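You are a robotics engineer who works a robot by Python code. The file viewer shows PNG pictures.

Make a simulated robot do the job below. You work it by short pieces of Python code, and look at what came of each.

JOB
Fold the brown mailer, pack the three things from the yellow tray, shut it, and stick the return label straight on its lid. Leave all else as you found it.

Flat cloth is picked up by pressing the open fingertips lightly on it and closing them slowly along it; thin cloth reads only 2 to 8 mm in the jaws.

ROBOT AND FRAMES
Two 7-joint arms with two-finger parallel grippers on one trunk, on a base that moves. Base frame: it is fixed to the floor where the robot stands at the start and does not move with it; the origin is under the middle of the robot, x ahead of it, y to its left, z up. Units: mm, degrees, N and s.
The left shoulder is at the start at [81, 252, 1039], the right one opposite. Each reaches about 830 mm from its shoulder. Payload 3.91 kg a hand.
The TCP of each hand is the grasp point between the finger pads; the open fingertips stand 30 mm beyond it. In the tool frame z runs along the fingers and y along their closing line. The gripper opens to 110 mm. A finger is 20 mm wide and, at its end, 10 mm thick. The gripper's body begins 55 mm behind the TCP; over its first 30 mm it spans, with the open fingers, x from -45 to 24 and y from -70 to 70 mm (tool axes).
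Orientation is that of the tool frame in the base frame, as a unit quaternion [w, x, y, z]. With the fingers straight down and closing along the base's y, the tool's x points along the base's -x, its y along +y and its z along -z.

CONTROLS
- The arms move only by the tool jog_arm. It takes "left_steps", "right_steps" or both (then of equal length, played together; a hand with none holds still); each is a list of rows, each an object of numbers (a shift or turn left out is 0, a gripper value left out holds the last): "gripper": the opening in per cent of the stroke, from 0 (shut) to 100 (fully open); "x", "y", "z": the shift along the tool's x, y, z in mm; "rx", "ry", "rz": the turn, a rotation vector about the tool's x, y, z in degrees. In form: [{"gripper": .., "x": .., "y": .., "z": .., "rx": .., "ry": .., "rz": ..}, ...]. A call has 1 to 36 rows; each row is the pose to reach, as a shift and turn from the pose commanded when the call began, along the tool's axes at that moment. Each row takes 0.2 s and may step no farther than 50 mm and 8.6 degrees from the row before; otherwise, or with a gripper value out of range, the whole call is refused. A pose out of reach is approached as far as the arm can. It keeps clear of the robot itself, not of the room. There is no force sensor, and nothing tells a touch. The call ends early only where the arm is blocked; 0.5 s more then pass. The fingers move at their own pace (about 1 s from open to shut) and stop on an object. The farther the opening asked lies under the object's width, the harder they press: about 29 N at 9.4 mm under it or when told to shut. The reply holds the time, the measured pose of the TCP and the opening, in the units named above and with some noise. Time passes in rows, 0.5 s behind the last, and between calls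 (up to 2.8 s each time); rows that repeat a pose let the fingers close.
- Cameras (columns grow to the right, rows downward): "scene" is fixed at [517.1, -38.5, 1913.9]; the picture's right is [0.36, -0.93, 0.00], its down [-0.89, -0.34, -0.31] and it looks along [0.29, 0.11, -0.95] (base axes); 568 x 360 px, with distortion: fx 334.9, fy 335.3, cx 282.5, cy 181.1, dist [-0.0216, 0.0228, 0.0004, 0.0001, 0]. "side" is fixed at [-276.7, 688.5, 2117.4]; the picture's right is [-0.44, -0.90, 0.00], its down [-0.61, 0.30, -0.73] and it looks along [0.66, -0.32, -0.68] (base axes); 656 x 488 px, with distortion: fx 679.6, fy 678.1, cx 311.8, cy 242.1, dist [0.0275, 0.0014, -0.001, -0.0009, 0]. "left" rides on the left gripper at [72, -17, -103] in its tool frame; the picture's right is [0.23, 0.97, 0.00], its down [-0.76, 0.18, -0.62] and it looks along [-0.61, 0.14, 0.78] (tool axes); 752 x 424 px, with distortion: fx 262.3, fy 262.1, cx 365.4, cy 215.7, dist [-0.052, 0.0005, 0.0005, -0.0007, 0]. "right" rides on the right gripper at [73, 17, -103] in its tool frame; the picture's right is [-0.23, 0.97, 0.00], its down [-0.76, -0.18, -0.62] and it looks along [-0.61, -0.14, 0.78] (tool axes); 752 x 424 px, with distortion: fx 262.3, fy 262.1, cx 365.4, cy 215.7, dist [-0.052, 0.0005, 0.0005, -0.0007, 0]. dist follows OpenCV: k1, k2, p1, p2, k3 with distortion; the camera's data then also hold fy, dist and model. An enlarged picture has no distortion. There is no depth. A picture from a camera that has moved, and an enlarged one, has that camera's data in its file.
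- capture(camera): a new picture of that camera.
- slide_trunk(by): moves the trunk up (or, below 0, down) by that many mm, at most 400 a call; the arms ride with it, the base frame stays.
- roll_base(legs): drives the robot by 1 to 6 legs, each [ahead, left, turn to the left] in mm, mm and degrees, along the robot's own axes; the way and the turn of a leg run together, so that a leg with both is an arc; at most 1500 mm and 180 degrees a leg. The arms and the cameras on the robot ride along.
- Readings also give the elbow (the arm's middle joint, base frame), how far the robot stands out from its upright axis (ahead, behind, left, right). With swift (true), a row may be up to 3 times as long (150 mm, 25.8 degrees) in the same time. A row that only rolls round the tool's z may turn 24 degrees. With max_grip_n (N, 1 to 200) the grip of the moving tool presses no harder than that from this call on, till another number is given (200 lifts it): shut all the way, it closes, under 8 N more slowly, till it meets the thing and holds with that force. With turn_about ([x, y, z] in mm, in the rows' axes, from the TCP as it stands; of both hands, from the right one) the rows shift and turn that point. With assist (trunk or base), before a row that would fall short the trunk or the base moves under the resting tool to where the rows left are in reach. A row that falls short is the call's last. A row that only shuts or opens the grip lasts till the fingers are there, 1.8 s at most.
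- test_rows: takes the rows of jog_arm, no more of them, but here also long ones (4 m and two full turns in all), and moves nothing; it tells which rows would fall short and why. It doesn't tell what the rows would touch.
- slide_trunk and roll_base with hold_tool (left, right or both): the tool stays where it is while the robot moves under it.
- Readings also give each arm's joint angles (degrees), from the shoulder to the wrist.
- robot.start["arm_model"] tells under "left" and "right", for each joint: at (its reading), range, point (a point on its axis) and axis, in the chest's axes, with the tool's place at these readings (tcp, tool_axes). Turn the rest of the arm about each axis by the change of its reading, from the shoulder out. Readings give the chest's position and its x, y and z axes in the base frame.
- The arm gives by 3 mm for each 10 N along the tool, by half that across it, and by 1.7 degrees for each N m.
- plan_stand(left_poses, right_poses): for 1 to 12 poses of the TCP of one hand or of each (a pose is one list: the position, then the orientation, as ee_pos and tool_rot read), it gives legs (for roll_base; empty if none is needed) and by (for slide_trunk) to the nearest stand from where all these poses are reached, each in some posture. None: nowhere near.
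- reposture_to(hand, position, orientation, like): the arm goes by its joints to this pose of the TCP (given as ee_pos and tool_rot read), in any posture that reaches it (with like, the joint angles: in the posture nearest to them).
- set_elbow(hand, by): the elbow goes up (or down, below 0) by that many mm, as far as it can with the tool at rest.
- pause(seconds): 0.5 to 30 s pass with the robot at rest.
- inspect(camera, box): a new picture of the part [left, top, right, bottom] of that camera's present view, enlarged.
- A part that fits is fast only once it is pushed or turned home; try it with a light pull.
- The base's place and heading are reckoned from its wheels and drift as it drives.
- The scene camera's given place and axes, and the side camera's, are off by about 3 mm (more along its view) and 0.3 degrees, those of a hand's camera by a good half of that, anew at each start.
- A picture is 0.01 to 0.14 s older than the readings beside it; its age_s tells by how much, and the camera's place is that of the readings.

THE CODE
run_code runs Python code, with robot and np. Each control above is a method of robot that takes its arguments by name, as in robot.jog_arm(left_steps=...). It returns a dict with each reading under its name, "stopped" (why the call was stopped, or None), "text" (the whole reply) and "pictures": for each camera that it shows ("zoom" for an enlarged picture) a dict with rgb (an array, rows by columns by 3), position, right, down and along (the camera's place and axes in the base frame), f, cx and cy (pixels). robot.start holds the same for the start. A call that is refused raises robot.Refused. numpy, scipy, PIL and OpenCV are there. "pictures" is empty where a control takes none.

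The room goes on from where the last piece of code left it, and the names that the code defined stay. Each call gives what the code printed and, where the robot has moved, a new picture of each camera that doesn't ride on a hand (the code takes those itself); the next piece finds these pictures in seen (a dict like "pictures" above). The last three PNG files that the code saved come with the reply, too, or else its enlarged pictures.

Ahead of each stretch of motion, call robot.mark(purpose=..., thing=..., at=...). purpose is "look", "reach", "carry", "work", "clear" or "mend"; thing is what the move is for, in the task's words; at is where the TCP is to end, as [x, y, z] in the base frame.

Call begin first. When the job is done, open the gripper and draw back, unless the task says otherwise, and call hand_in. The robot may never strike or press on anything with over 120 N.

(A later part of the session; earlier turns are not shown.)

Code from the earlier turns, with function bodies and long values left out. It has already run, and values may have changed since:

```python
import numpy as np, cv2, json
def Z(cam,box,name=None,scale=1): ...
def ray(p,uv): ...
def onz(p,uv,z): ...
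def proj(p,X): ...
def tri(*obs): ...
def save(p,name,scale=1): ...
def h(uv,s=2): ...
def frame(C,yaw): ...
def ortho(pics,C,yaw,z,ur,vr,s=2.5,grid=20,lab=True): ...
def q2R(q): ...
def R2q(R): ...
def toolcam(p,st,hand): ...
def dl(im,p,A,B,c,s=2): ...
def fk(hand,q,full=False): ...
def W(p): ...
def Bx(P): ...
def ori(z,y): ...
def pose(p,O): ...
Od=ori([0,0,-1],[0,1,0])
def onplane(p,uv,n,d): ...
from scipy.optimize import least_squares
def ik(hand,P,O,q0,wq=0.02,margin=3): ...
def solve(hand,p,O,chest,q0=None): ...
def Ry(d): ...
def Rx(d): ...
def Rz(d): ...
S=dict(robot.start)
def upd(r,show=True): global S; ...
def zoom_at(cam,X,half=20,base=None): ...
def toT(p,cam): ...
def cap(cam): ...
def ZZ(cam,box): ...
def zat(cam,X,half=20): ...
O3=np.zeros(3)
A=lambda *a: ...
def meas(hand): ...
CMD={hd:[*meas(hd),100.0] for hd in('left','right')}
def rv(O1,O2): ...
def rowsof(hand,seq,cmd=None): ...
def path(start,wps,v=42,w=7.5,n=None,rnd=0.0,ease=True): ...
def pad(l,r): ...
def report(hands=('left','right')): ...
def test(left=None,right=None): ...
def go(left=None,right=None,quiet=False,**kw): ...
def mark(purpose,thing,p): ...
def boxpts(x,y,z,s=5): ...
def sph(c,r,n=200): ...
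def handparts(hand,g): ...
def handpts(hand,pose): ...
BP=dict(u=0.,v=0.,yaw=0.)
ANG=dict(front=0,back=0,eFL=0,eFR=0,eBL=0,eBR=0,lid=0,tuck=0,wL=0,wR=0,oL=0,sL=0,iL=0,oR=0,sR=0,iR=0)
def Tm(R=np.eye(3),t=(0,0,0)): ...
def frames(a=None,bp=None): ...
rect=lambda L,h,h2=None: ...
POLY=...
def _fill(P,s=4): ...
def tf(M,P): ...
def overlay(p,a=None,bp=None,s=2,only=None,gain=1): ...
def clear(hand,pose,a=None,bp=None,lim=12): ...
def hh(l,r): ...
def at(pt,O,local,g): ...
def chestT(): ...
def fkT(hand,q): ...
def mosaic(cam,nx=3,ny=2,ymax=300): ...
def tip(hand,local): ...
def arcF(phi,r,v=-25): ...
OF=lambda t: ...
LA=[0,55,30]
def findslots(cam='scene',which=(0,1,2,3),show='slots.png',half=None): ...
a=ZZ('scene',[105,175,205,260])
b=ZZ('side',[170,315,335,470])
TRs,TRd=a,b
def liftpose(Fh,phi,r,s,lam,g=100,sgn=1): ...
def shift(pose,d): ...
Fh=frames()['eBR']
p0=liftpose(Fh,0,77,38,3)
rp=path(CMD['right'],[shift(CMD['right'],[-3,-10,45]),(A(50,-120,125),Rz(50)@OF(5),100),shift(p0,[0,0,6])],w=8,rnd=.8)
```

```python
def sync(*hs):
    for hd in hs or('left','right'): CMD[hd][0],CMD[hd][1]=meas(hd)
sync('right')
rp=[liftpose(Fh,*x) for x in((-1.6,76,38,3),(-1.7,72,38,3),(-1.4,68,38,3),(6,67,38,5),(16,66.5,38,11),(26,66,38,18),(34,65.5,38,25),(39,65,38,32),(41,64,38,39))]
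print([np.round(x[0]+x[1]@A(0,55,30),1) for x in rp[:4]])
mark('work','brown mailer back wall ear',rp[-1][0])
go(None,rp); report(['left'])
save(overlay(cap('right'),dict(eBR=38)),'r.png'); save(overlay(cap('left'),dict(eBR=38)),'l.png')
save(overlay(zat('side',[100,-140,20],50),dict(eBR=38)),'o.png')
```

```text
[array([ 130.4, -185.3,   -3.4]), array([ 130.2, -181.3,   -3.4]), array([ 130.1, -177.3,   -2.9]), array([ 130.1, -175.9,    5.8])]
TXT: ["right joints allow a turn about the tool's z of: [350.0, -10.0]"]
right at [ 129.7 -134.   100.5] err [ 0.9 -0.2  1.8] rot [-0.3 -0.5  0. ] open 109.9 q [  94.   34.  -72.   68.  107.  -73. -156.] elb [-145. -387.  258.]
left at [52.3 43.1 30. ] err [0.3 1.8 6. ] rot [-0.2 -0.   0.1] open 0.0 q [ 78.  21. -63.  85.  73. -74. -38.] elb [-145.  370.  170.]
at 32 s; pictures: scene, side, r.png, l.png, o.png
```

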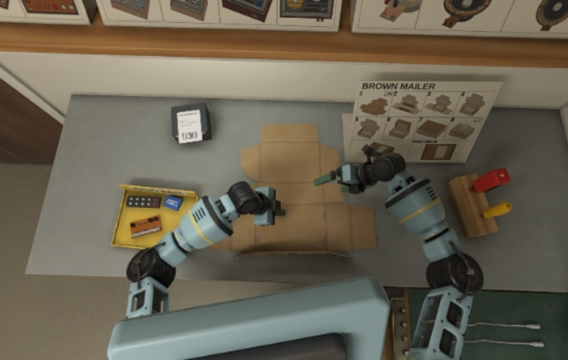

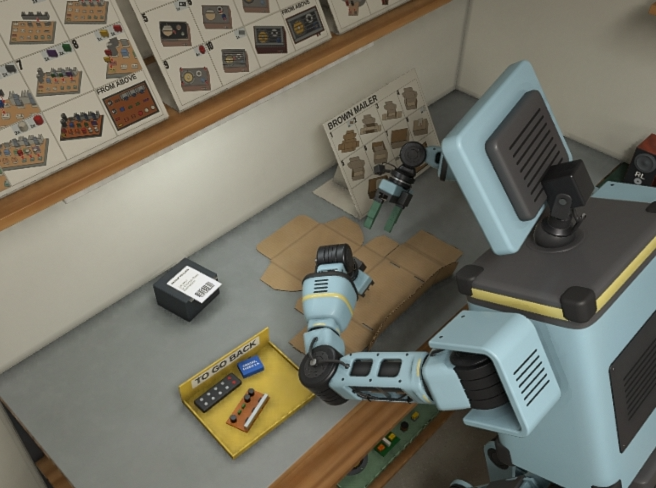

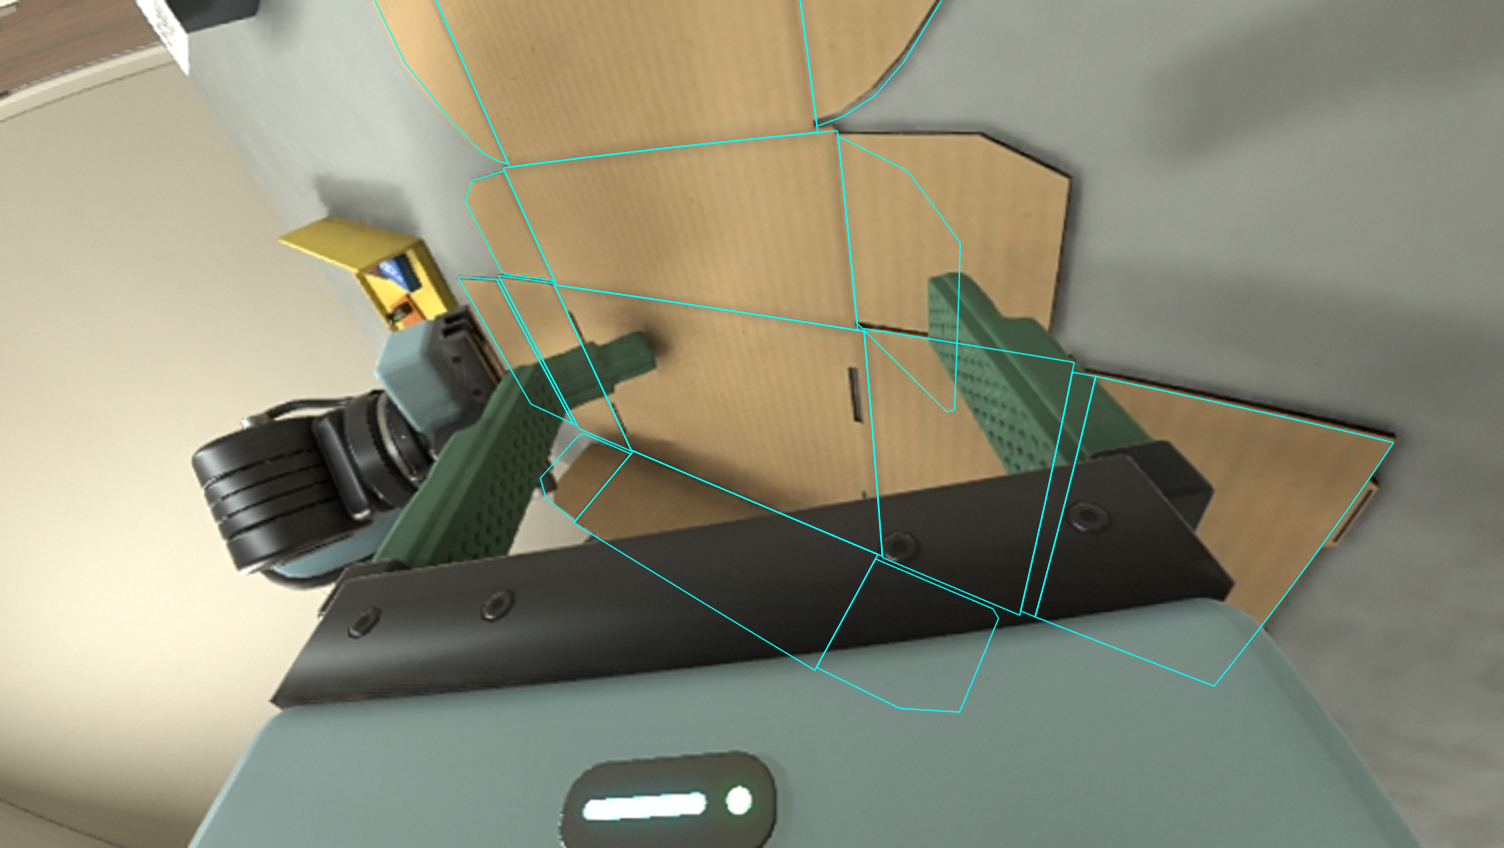

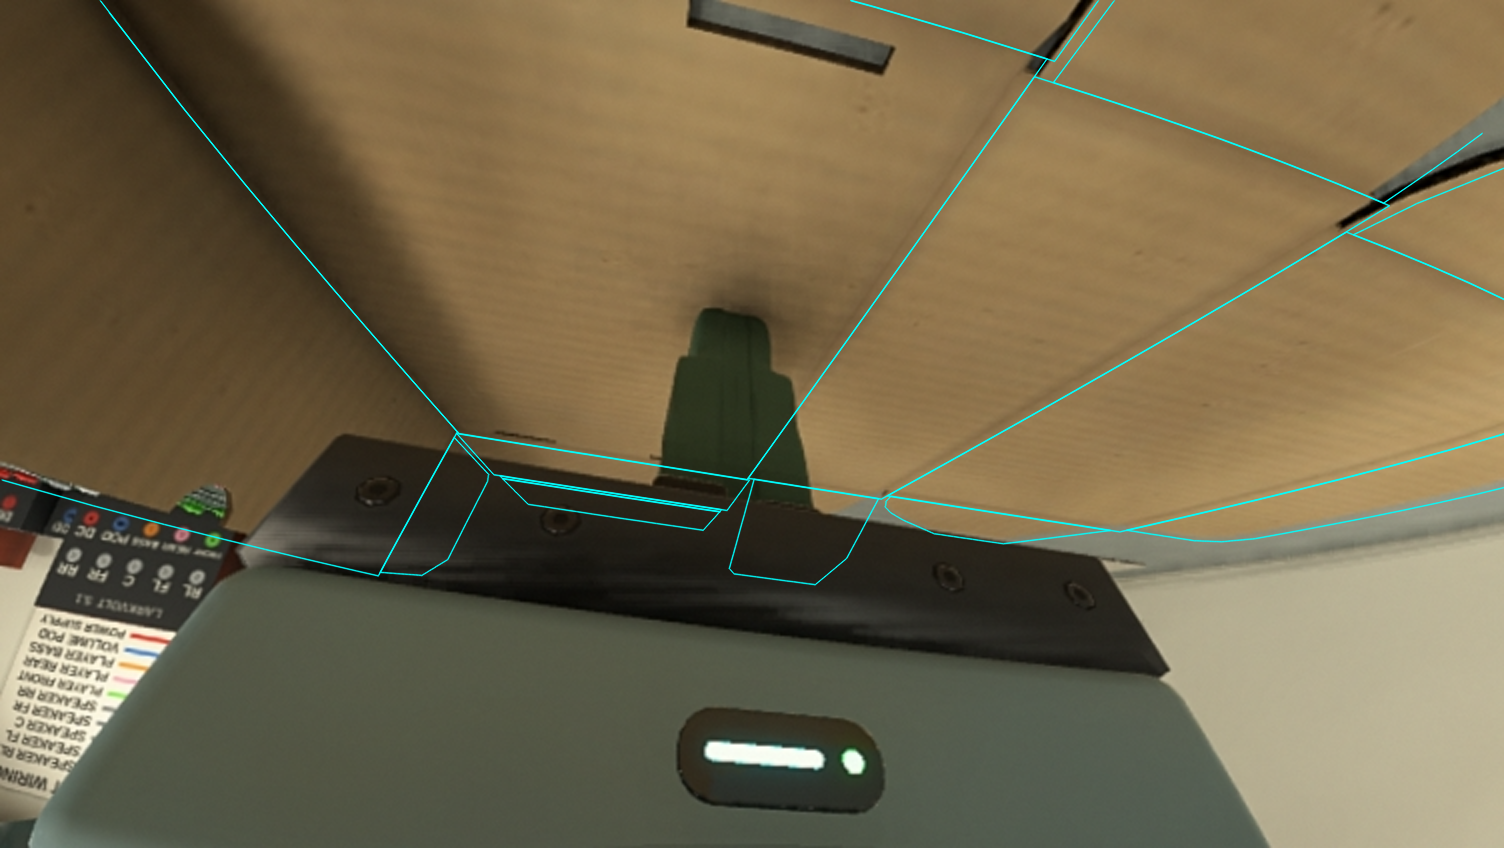

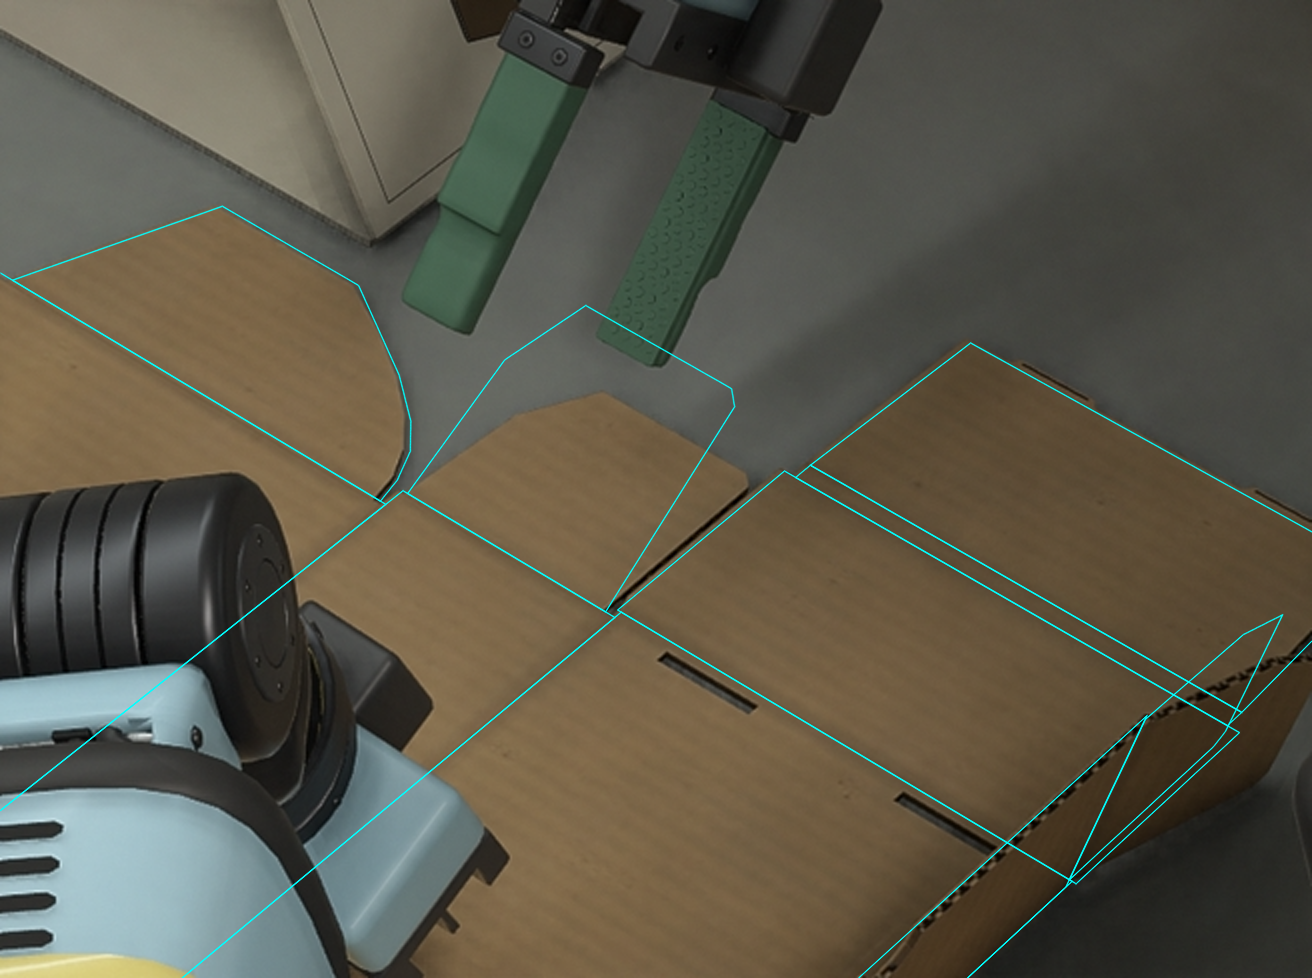

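```python
print(S['chest position'],S['trunk travel left (down, up)'])
sync('right')
rp=path(CMD['right'],[liftpose(Fh,18,84,38,12),liftpose(Fh,3,78,38,2.5)],w=8,rnd=.5,ease=False)
rp+=[shift(liftpose(Fh,0,76,38,2.5),[0,0,-2]),shift(liftpose(Fh,0,75,38,2.5),[0,0,-4])]
mark('mend','brown mailer back wall ear',rp[-1][0])
go(None,rp); print(tip('right',LA),tip('right',[0,-55,30]),rp[-1][0]+rp[-1][1]@A(*LA),S['chest position'])
save(zat('right',[130,-182,0],45),'r.png',1.2)
save(overlay(zat('side',[125,-170,0],25)),'o.png')
```

```text
[279.3, -122.4, 1177.3] [-429.0, 85.0]
TXT: ["right joints allow a turn about the tool's z of: [310.0, -30.0]"]
right at [ 128.9 -130.7   29.2] err [ 0.2 -0.   2.1] rot [-0.3  0.2  0.2] open 109.9 q [ 101.   23.  -92.   66.   84.  -78. -138.] elb [-107. -327.  276.]
[ 130.5 -184.5   -2.9] [127.4 -74.6   1.3] [ 130.3 -184.3   -5.2] [279.1, -122.8, 1177.2]
at 33 s; pictures: scene, side, r.png, o.png
```

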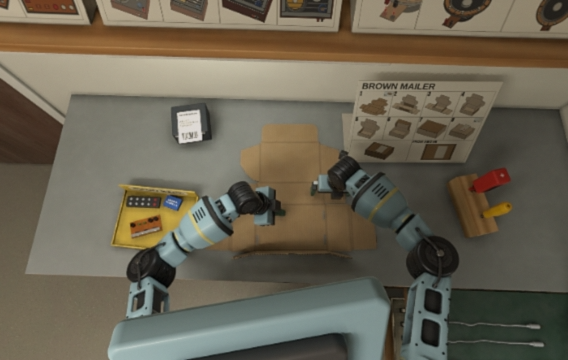

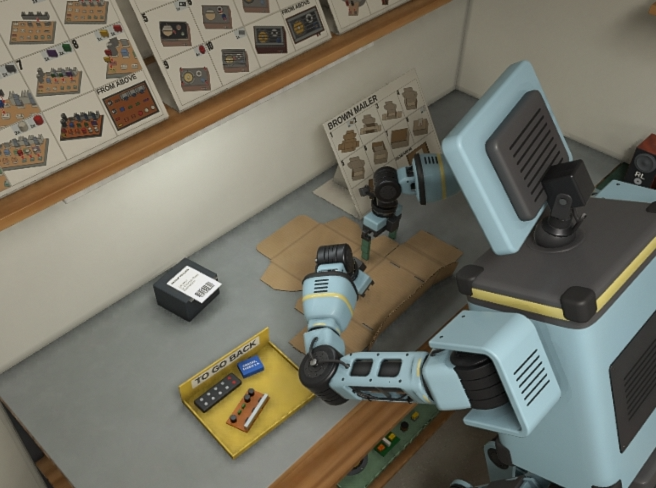

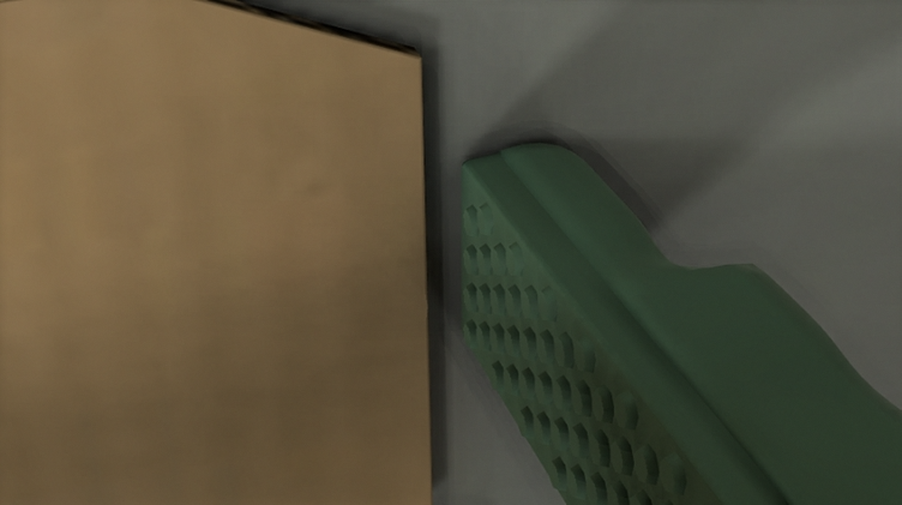

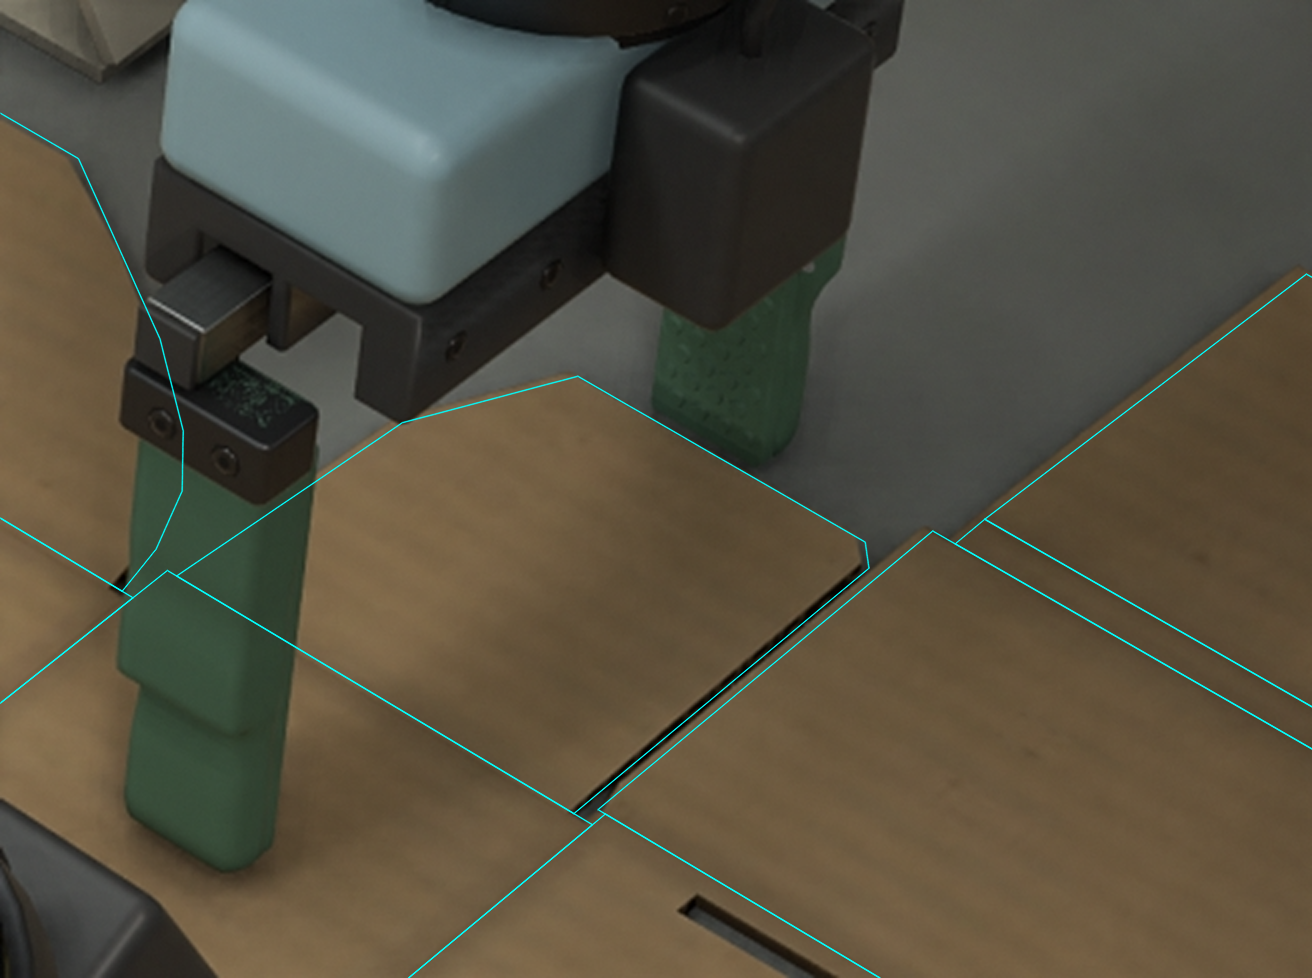

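```python
rp=[shift(liftpose(Fh,0,70,38,2.5),[0,0,-2.8]),shift(liftpose(Fh,0,66,38,2.5),[0,0,-2.6])]
mark('work','brown mailer back wall ear',rp[-1][0])
go(None,rp); report(['left']); print(tip('right',LA),rp[-1][0]+rp[-1][1]@A(*LA))
save(zat('right',[130,-182,0],45),'r.png',1.2)
save(overlay(zat('side',[125,-170,0],25)),'o.png')
```

```text
TXT: ["right joints allow a turn about the tool's z of: [310.0, -30.0]"]
right at [ 128.7 -125.2   28.4] err [ 0.4 -3.5 -0.1] rot [-0.7  0.5  0.1] open 109.9 q [ 101.   22.  -92.   66.   83.  -78. -137.] elb [-108. -320.  277.]
left at [52.3 43.3 30. ] err [0.3 2.  6. ] rot [-0.2 -0.   0.1] open 0.0 q [ 78.  21. -63.  85.  73. -74. -37.] elb [-143.  371.  168.]
[ 130.6 -179.2   -3.3] [ 130.1 -175.3   -3.9]
at 34 s; pictures: scene, side, r.png, o.png
```

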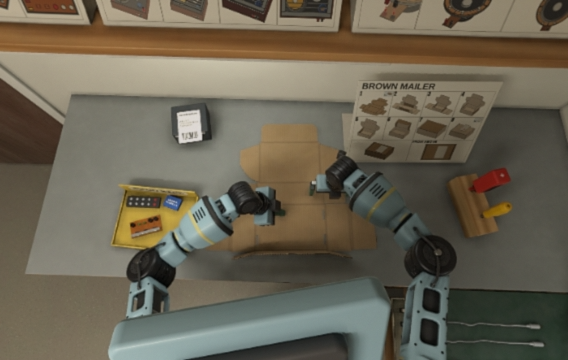

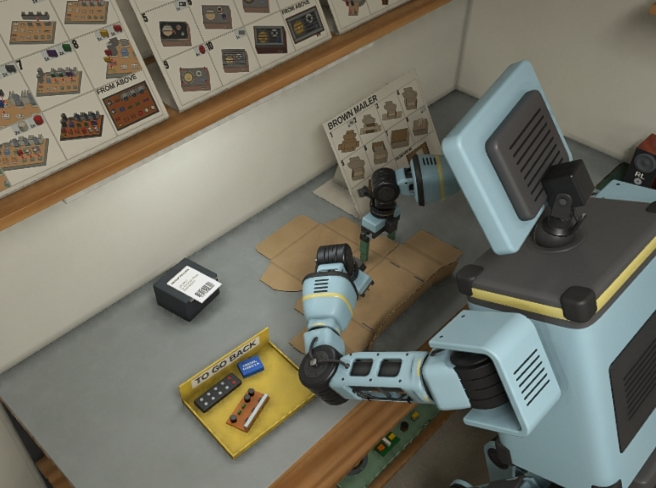

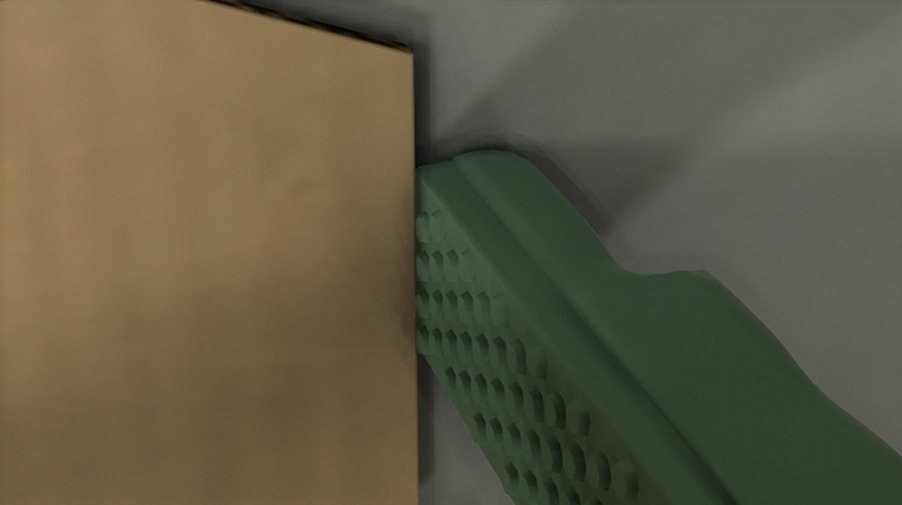

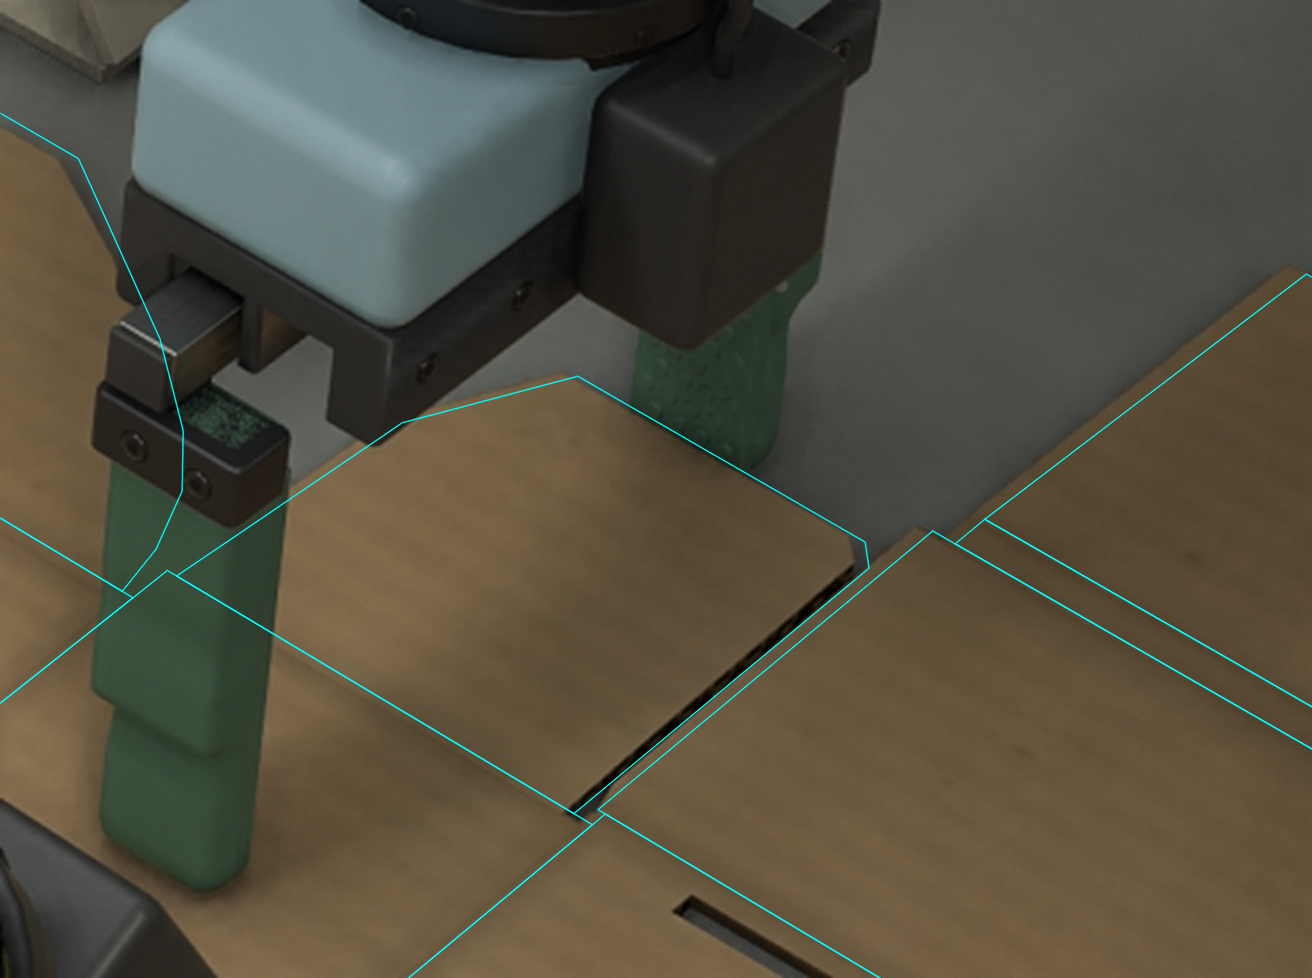

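```python
rp=[liftpose(Fh,*x) for x in((0.5,65.5,38,2.5),(5,65,38,2.5),(13,64.5,38,3),(23,64,38,5),(33,63.5,38,8),(42,63,38,12))]
mark('work','brown mailer back wall ear',rp[-1][0])
go(None,rp); report(['left']); print(tip('right',LA),rp[-1][0]+rp[-1][1]@A(*LA))
save(overlay(cap('right'),dict(eBR=38)),'r.png')
save(overlay(zat('side',[125,-150,20],35),dict(eBR=38)),'o.png')
```

```text
TXT: ["right joints allow a turn about the tool's z of: [310.0, -30.0]"]
right at [ 128.5 -111.4   83.5] err [ 0.5 -2.8  1.8] rot [-1.2  0.5  0.3] open 109.9 q [ 103.   25.  -85.   70.   89.  -80. -138.] elb [-110. -342.  290.]
left at [52.4 43.4 30.5] err [0.4 2.1 6.5] rot [-0.   0.2  0. ] open 0.0 q [ 78.  21. -63.  85.  73. -74. -37.] elb [-143.  371.  168.]
[ 130.  -159.8   43.7] [ 129.5 -156.1   40.9]
at 36 s; pictures: scene, side, r.png, o.png
```

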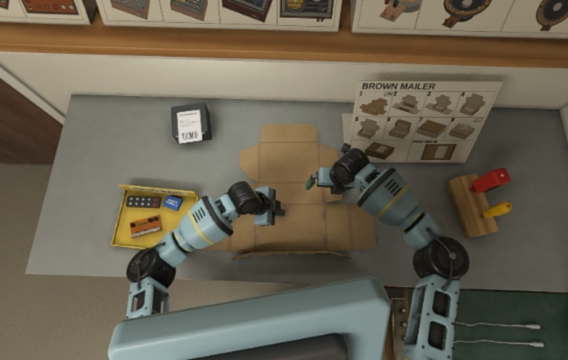

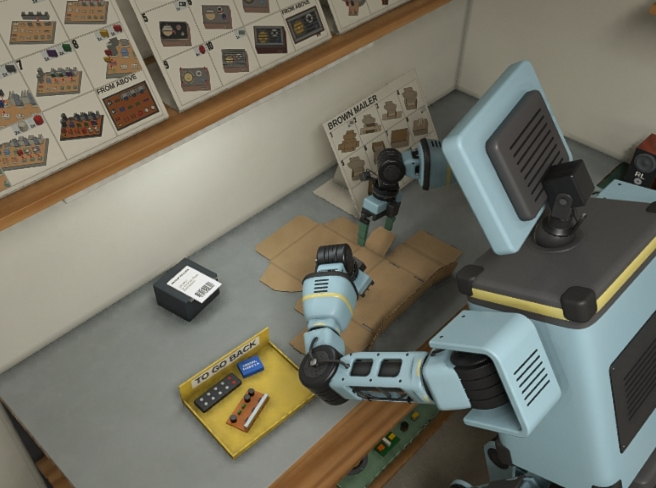

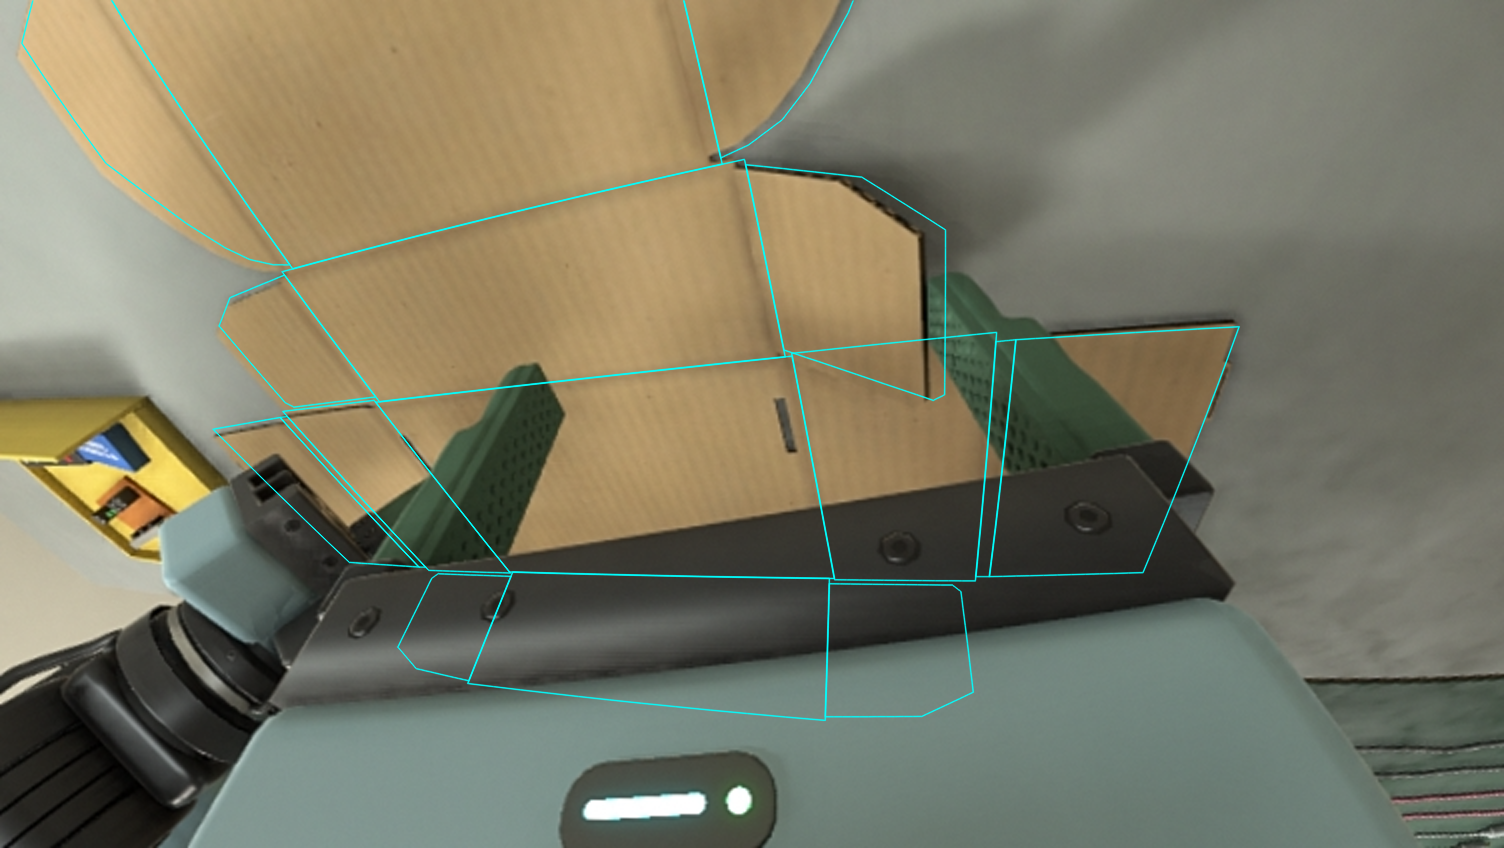

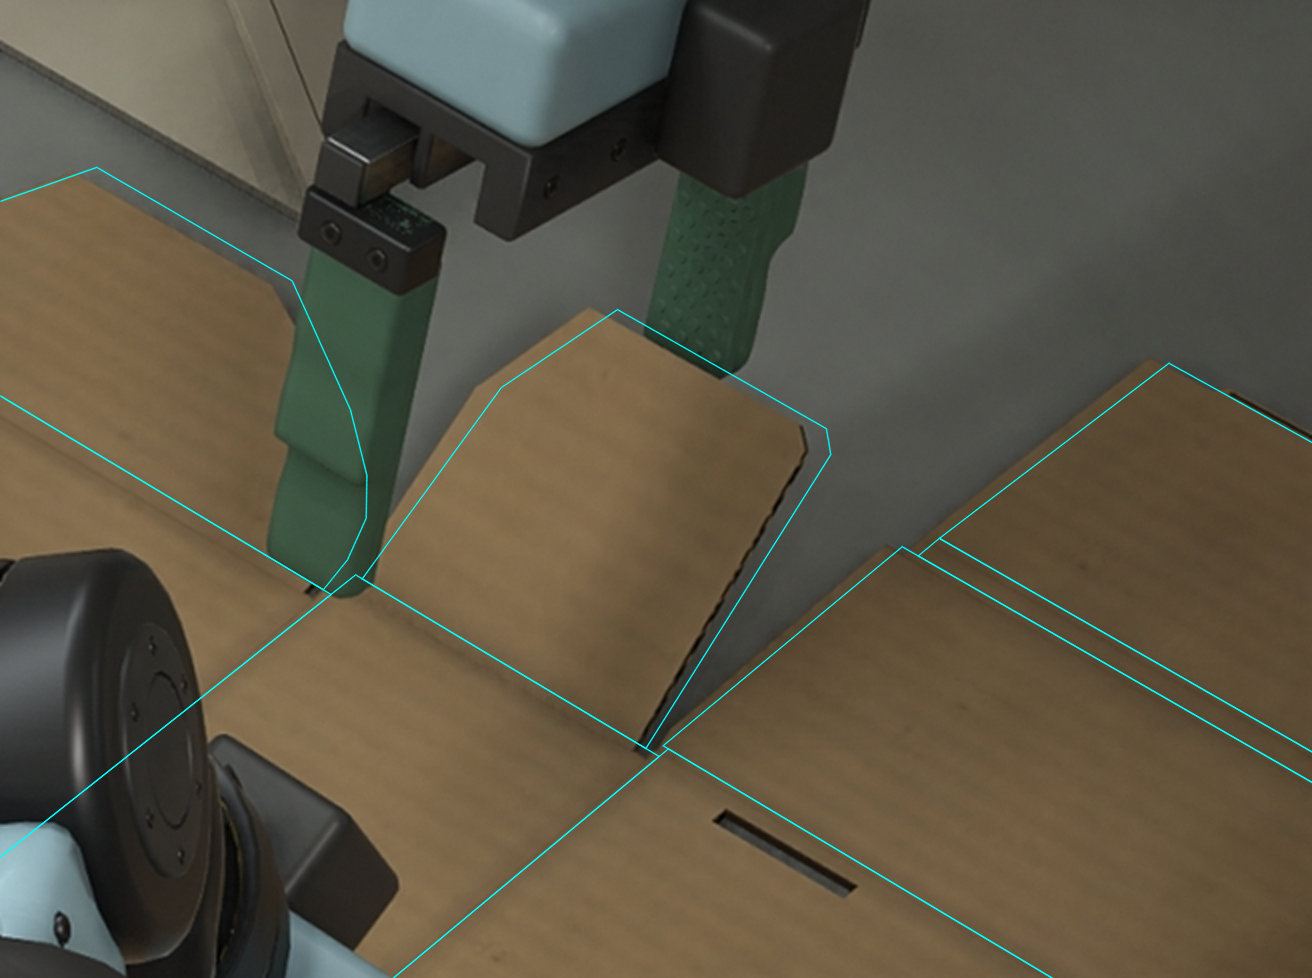

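```python
SL=[(40.5,109.2),(-40.5,109.2),(40.5,-109.2),(-40.5,-109.2)]
def fitfloor(cams=('scene','side'),setit=True,rng=16):
    F=frames()['floor']; M=[];Q=[]
    for cam in cams:
        for i,(u,v) in enumerate(SL):
            c=tf(F,[u,v,1.25]); p=zat(cam,c,{'scene':30,'side':41}.get(cam,55)); s=6
            im=ortho([p],c,BP['yaw'],0,(-16-rng,16+rng),(-rng,rng),s,0).astype(float)
            br=(im[...,0]-im[...,2]); ref=np.median(br)
            m=(br<0.5*ref).astype(np.uint8)
            n,lab,stt,cen=cv2.connectedComponentsWithStats(m)
            for j in range(1,n):
                w_,h_,ar=stt[j,2]/s,stt[j,3]/s,stt[j,4]/s/s
                if 29.5<h_<34 and w_<9 and 95<ar<185:
                    X=c+Rz(BP['yaw'])@A(16+rng-cen[j][1]/s,rng-cen[j][0]/s,0); M.append((u,v));Q.append(X[:2]); print(' ',cam,i,X[:2],end=';')
    M=np.array(M);Q=np.array(Q)
    if len(set(map(tuple,M)))<2: print('too few slots'); return
    r=least_squares(lambda x:(M@Rz(x[2])[:2,:2].T+x[:2]-Q).ravel(),[BP['u'],BP['v'],BP['yaw']])
    print('\npose',r.x,'res',np.abs(r.fun).max().round(1))
    if setit: BP.update(u=r.x[0],v=r.x[1],yaw=r.x[2])
def fitang(obs,names,bpn=(),s=2,setit=True):
    """obs: (picture,pixel in the s-fold picture,panel,local xy)"""
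    def f(x):
        F=frames(dict(zip(names,x)),dict(zip(bpn,x[len(names):])))
        return np.concatenate([(proj(p,tf(F[k],xy))-np.array(h(uv,s)))*np.linalg.norm(tf(F[k],xy)-p['position'])/p['f'] for p,uv,k,xy in obs])
    r=least_squares(f,[ANG[n] for n in names]+[BP.get(n,0.) for n in bpn])
    print(dict(zip(list(names)+list(bpn),r.x.round(1).tolist())),'res mm',r.fun.round(1))
    if setit: ANG.update(zip(names,r.x)); BP.update(zip(bpn,r.x[len(names):]))
fitfloor()
ANG['eBR']=42
P1=ZZ('scene',[220,170,380,275]); save(overlay(P1,gain=1.5),'a.png')
P2=ZZ('side',[330,240,480,380]); save(overlay(P2,gain=1.3),'b.png')
```

```text
scene 1 [-36.7 108.7];  scene 2 [  54.7 -105.9];  scene 3 [ -26.9 -109.5];  side 1 [-36.2 108.6];  side 2 [  54.7 -105.8];  side 3 [ -26.2 -109.4];
pose [9.  1.4 2.6] res 0.5
at 36 s; pictures: a.png, b.png
```

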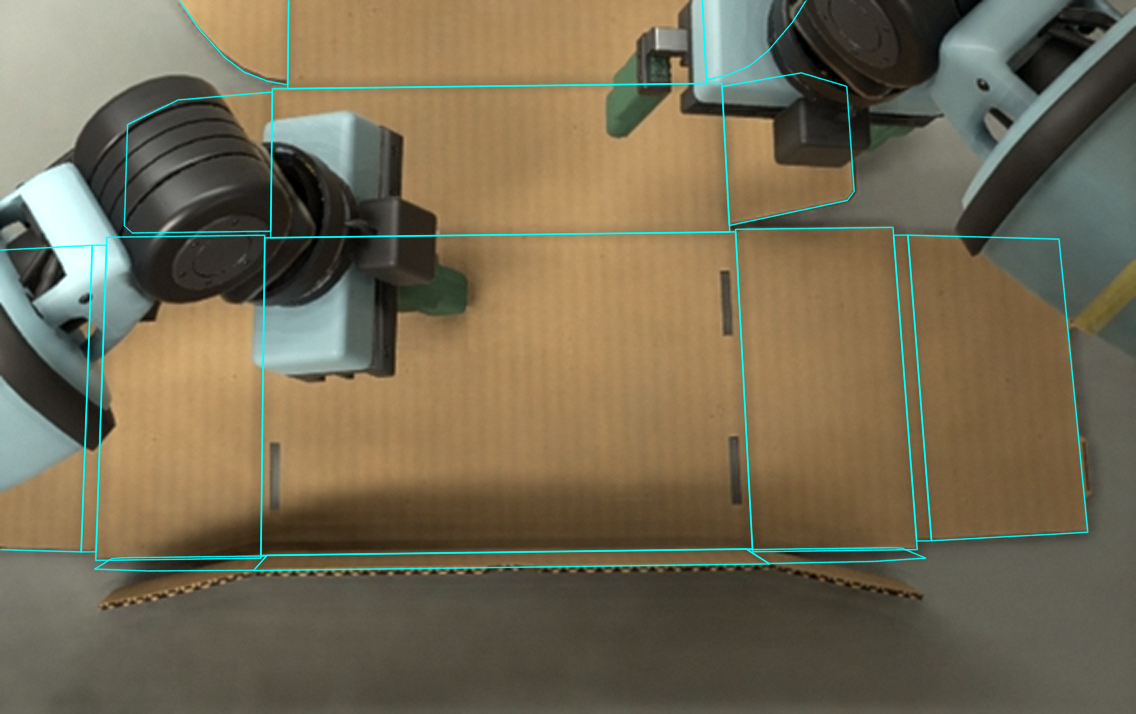

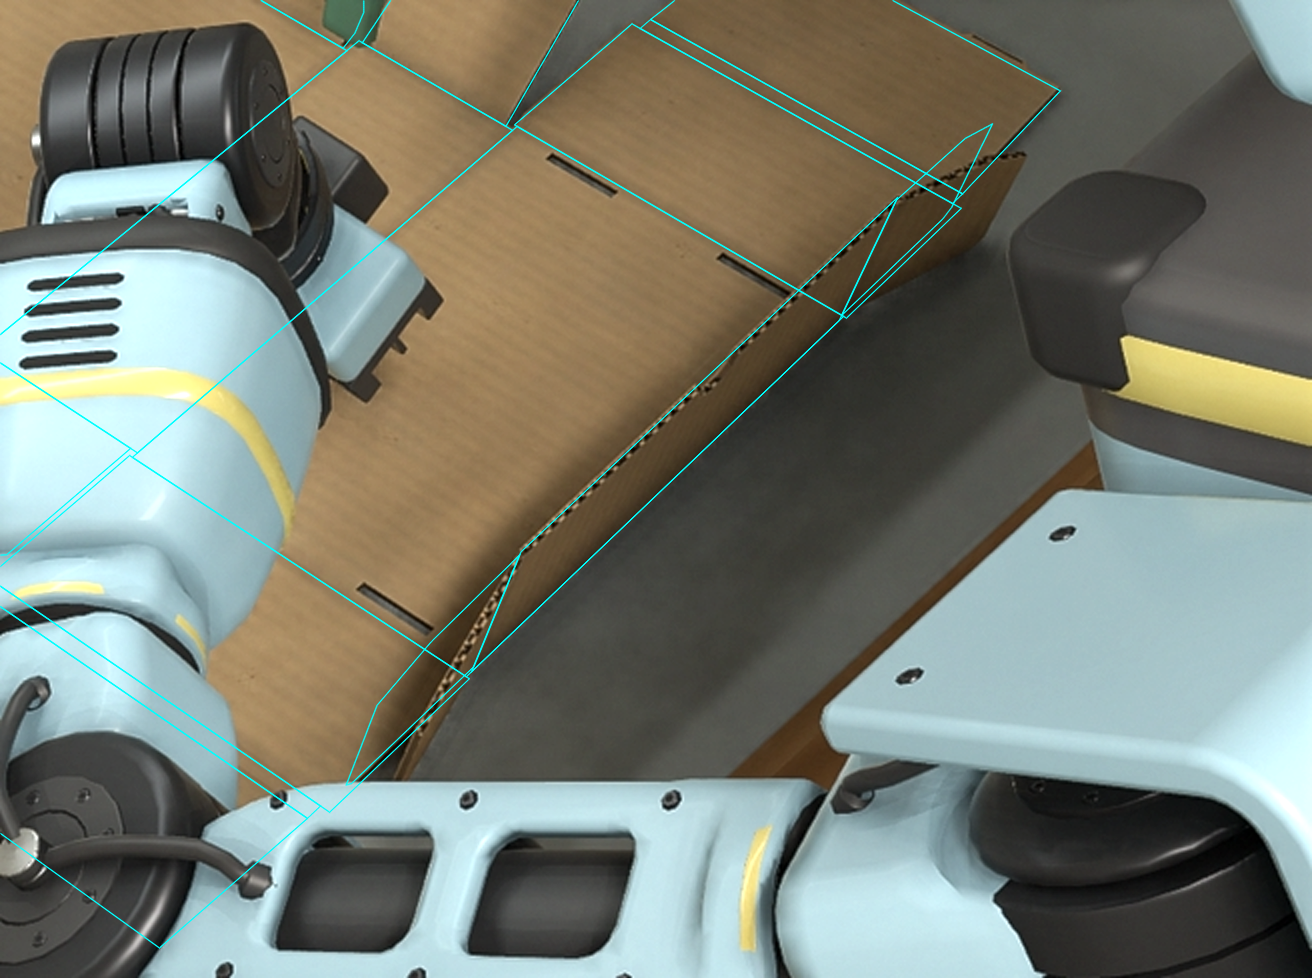

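```python
ANG.update(front=78,eFL=-15,eFR=-15)
sc=cap('scene'); sd=cap('side')
print('card TL',tri((sc,(359.5,81)),(sd,(322.5,125.5))),'TR',tri((sc,(503,82)),(sd,(415,70))))
def earpose(k,a,t,s,gam,g=0,under=True,flip=1):
    F=frames(a)[k]; sg=1 if POLY[k][:,1].mean()>0 else -1; c,sn=np.cos(np.radians(gam)),np.sin(np.radians(gam))
    O=F[:3,:3]@ori([-c,-sg*sn,0],[0,0,-sg*flip])
    if g>2.3: return at(tf(F,[t,sg*s,-1.25]),O,[0,sg*flip*g*.55,30],g)
    return at(tf(F,[t,sg*s,0]),O,[0,0,30],g)
def chk(hand,seq,angs=None,lim=10,skip=()):
    for i,x in enumerate(seq):
        c={k:v for k,v in clear(hand,x,angs[i] if angs else None,lim=lim).items() if k not in skip}
        if c: print('  ',i,c)
def steps(hand,seq):
    s=[CMD[hand]]+list(seq); return 'max step',max(np.linalg.norm(a[0]-b[0]) for a,b in zip(s,s[1:])).round(1),max(np.linalg.norm(rv(a[1],b[1])) for a,b in zip(s,s[1:])).round(1)
Fh=frames(dict(eBR=0))['eBR']
q=np.linalg.inv(Fh)@np.r_[tip('right',LA),1]; print('tip r,phi,s',np.hypot(q[0],q[2]),np.degrees(np.arctan2(q[2],q[0])),q[1])
r1=[liftpose(Fh,*x) for x in((40,68,38,19),(39.5,68,38,27),(39,67,38,35),(38.5,61,39,43),(38.3,51,40,49))]
r1+=[earpose('eBR',dict(eBR=40),46,41,0,g) for g in(85,66,47,28,10,0,0)]
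angs=[dict(back=t,eBR=a) for t,a in((3,39),(9,37),(16,34),(23,31),(30,27),(37,23),(44,19),(51,15),(57,12),(60,10))]
gam=[0,0,3,9,15,21,27,33,39,42]
r2=[earpose('eBR',a,46,41,g) for a,g in zip(angs,gam)]
ang3=[dict(back=t,eBR=np.interp(t,[60,90,125,143],[10,2,0,-8])) for t in list(np.arange(64,140,7))+[140,143]]
r3=[earpose('eBR',a,46,41,42) for a in ang3]
print(steps('right',r1+r2+r3)); chk('right',r2+r3,angs+ang3,20,('fing:eBR',)); test(None,r1+r2+r3)
print(clear('left',CMD['left'],angs[-1],lim=30))
for x in (r1[-1],r2[1],r2[3]):
    b=handpts('right',x)[1]; print(b[np.argmax(b[:,0]-.4*b[:,2])])
```

```text
card TL (array([ 400.8, -184.9,  248. ]), [0.1, 0.1]) TR (array([ 408.4, -603.7,  250.6]), [1.7, 1.7])
tip r,phi,s 70.24201858954964 39.82956153575072 36.70928032074892
('max step', np.float64(10.5), np.float64(8.7))
   9 {'body:wR': 13.9}
   10 {'body:wR': 14.0}
   11 {'body:wR': 14.4}
   12 {'body:wR': 15.0}
   13 {'body:wR': 15.6}
   14 {'body:wR': 15.9}
   15 {'body:wR': 16.0}
   16 {'body:wR': 16.1}
   17 {'body:wR': 16.3}
   18 {'body:wR': 16.4}
   19 {'body:wR': 17.0}
   20 {'fing:oR': 19.9, 'body:wR': 18.8}
   21 {'fing:oR': 18.8, 'fing:table': 19.9}
   22 {'fing:oR': 18.3, 'fing:table': 19.4}
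test: right hand would fall short: row 14, 15, 16, 17, 18, 19, 20, 21, 22, 23, 24, 25, 26, 27, 28, 29, 30, 31, 32, 33, 34, 35 (row 14: joint 7 at its end (1 is at the shoulder); short by 4.0 mm and 5.0 degrees; another posture of the arm reaches the last pose; with assist the robot looks for a place from which the rows are in reach)
{'fing:floor': 1.1, 'fing:back': 22.1, 'fing:table': -4.5, 'body:back': 10.3, 'body:eBL': 27.1, 'body:lid': 15.0, 'body:wL': 21.8}
[ 247.8 -262.5   99.4]
[ 230.3 -265.7  107.3]
[ 228.6 -264.   116.1]
at 36 s; pictures: scene, side
```

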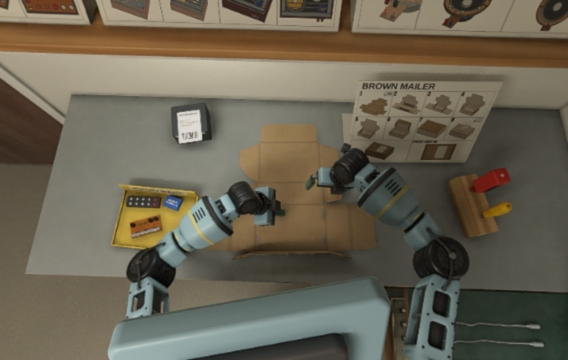

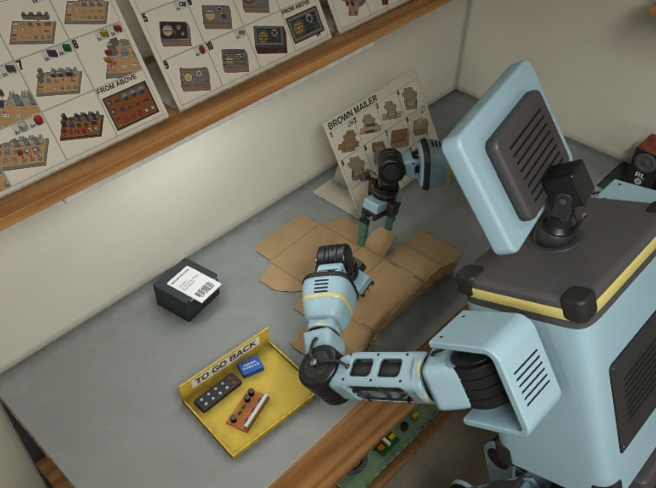

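```python
r0=[liftpose(Fh,*x) for x in((48,67.5,38,17),(58,67,38,21),(67,67,38,23),(72,68,38,23))]
pre=earpose('eBR',dict(eBR=38),100,55,15,40,flip=-1); pre=at(tf(frames(dict(eBR=38))['eBR'],[98,55,0]),pre[1],[0,0,30],40)
pin=at(tf(frames(dict(eBR=38))['eBR'],[46,41,0]),pre[1],[0,0,30],30)
e=r0[-1]
r1=path(e,[(e[0]+A(0,-18,22),e[1]@Rz(15),90),(A(135,-190,135),Rx(30)@Od@Rz(-85),60),pre],w=8.2,rnd=2)
r1b=path(r1[-1],[pin],v=20)
angs=[dict(back=t,eBR=a) for t,a in((3,38),(9,36),(16,33),(23,30),(30,27),(37,23),(44,19),(51,15),(57,12),(60,10))]
gam=[15,17,21,25,30,35,40,44,48,50]
r2=[earpose('eBR',a,46,41,g,flip=-1) for a,g in zip(angs,gam)]
r3=[earpose('eBR',a,46,41,50,flip=-1) for a in ang3]
print(len(r1),steps('right',r0+r1+r1b+r2+r3)); chk('right',r1+r1b,[dict(eBR=38)]*99,12); print('--');chk('right',r2+r3,angs+ang3,20,('fing:eBR',)); print(hh(None,r0+r1))
test(None,r0+r1+r1b+r2+r3)
for x in r1[::4]: print(x[0],x[1][:,0],x[1][:,2])
ang4=[dict(back=t,eBR=np.interp(t,[76,125,143],[8,0,-8])) for t in (136,128,120,112,104,96,88,81,76)]
r4=[earpose('eBR',a,46,41,50,flip=-1) for a in ang4]
ang5=[dict(back=76,eBR=a) for a in np.arange(15,146,8)]
r5=[earpose('eBR',a,46,41,50,flip=-1) for a in ang5]
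test(None,r0+r1+r1b+r2+r3+r4+r5); chk('right',r5,ang5,20,('fing:eBR',))
```

```text
24 ('max step', np.float64(15.0), np.float64(8.1))
   27 {'fing:table': 9.8}
   28 {'fing:table': 7.1}
--
   9 {'body:wR': 18.2}
   10 {'body:wR': 18.1}
   11 {'body:wR': 18.1}
   12 {'body:wR': 17.6}
   13 {'body:wR': 17.4}
   14 {'body:wR': 17.4}
   15 {'body:wR': 17.4}
   16 {'body:wR': 17.5}
   17 {'body:wR': 17.5}
   18 {'body:wR': 17.6}
   19 {'body:wR': 17.5}
   20 {'body:wR': 17.5}
   21 {'fing:oR': 19.5, 'body:wR': 18.0}
   22 {'fing:oR': 18.9, 'body:wR': 18.0}
[ 86.  79.  71.  67.  74.  89. 104. 117. 131. 144. 158. 171. 184. 194. 197. 198. 199. 199. 199. 198. 198. 199. 201. 203. 206. 211. 213. 214.]
test: right hand would fall short: row 16, 17, 18, 19, 20, 21 (row 16: the arm is stretched; short by 4.0 mm and 4.0 degrees; another posture of the arm reaches the last pose; with assist the robot looks for a place from which the rows are in reach)
[128.  -92.8 118.4] [ 1. -0. -0.] [-0.   0.4 -0.9]
[ 129.8 -127.5  134.6] [ 0.8 -0.5 -0.3] [-0.   0.4 -0.9]
[ 132.5 -160.1  134.8] [ 0.4 -0.8 -0.4] [-0.   0.5 -0.9]
[ 136.4 -187.5  130.7] [-0.1 -0.9 -0.5] [-0.   0.5 -0.9]
[ 144.6 -196.1  110.9] [-0.6 -0.7 -0.4] [-0.2  0.6 -0.8]
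[ 153.5 -201.7   88.6] [-0.9 -0.4 -0. ] [-0.3  0.7 -0.7]
test: right hand would fall short: row 12, 13, 14, 15, 34, 35, 36 (row 12: the arm is stretched; short by 10.0 mm and 13.0 degrees; another posture of the arm reaches the last pose; with assist the robot looks for a place from which the rows are in reach)
   0 {'body:wR': 19.5}
   16 {'fing:back': 15.1, 'body:lid': 7.5}
at 36 s; pictures: scene, side
```

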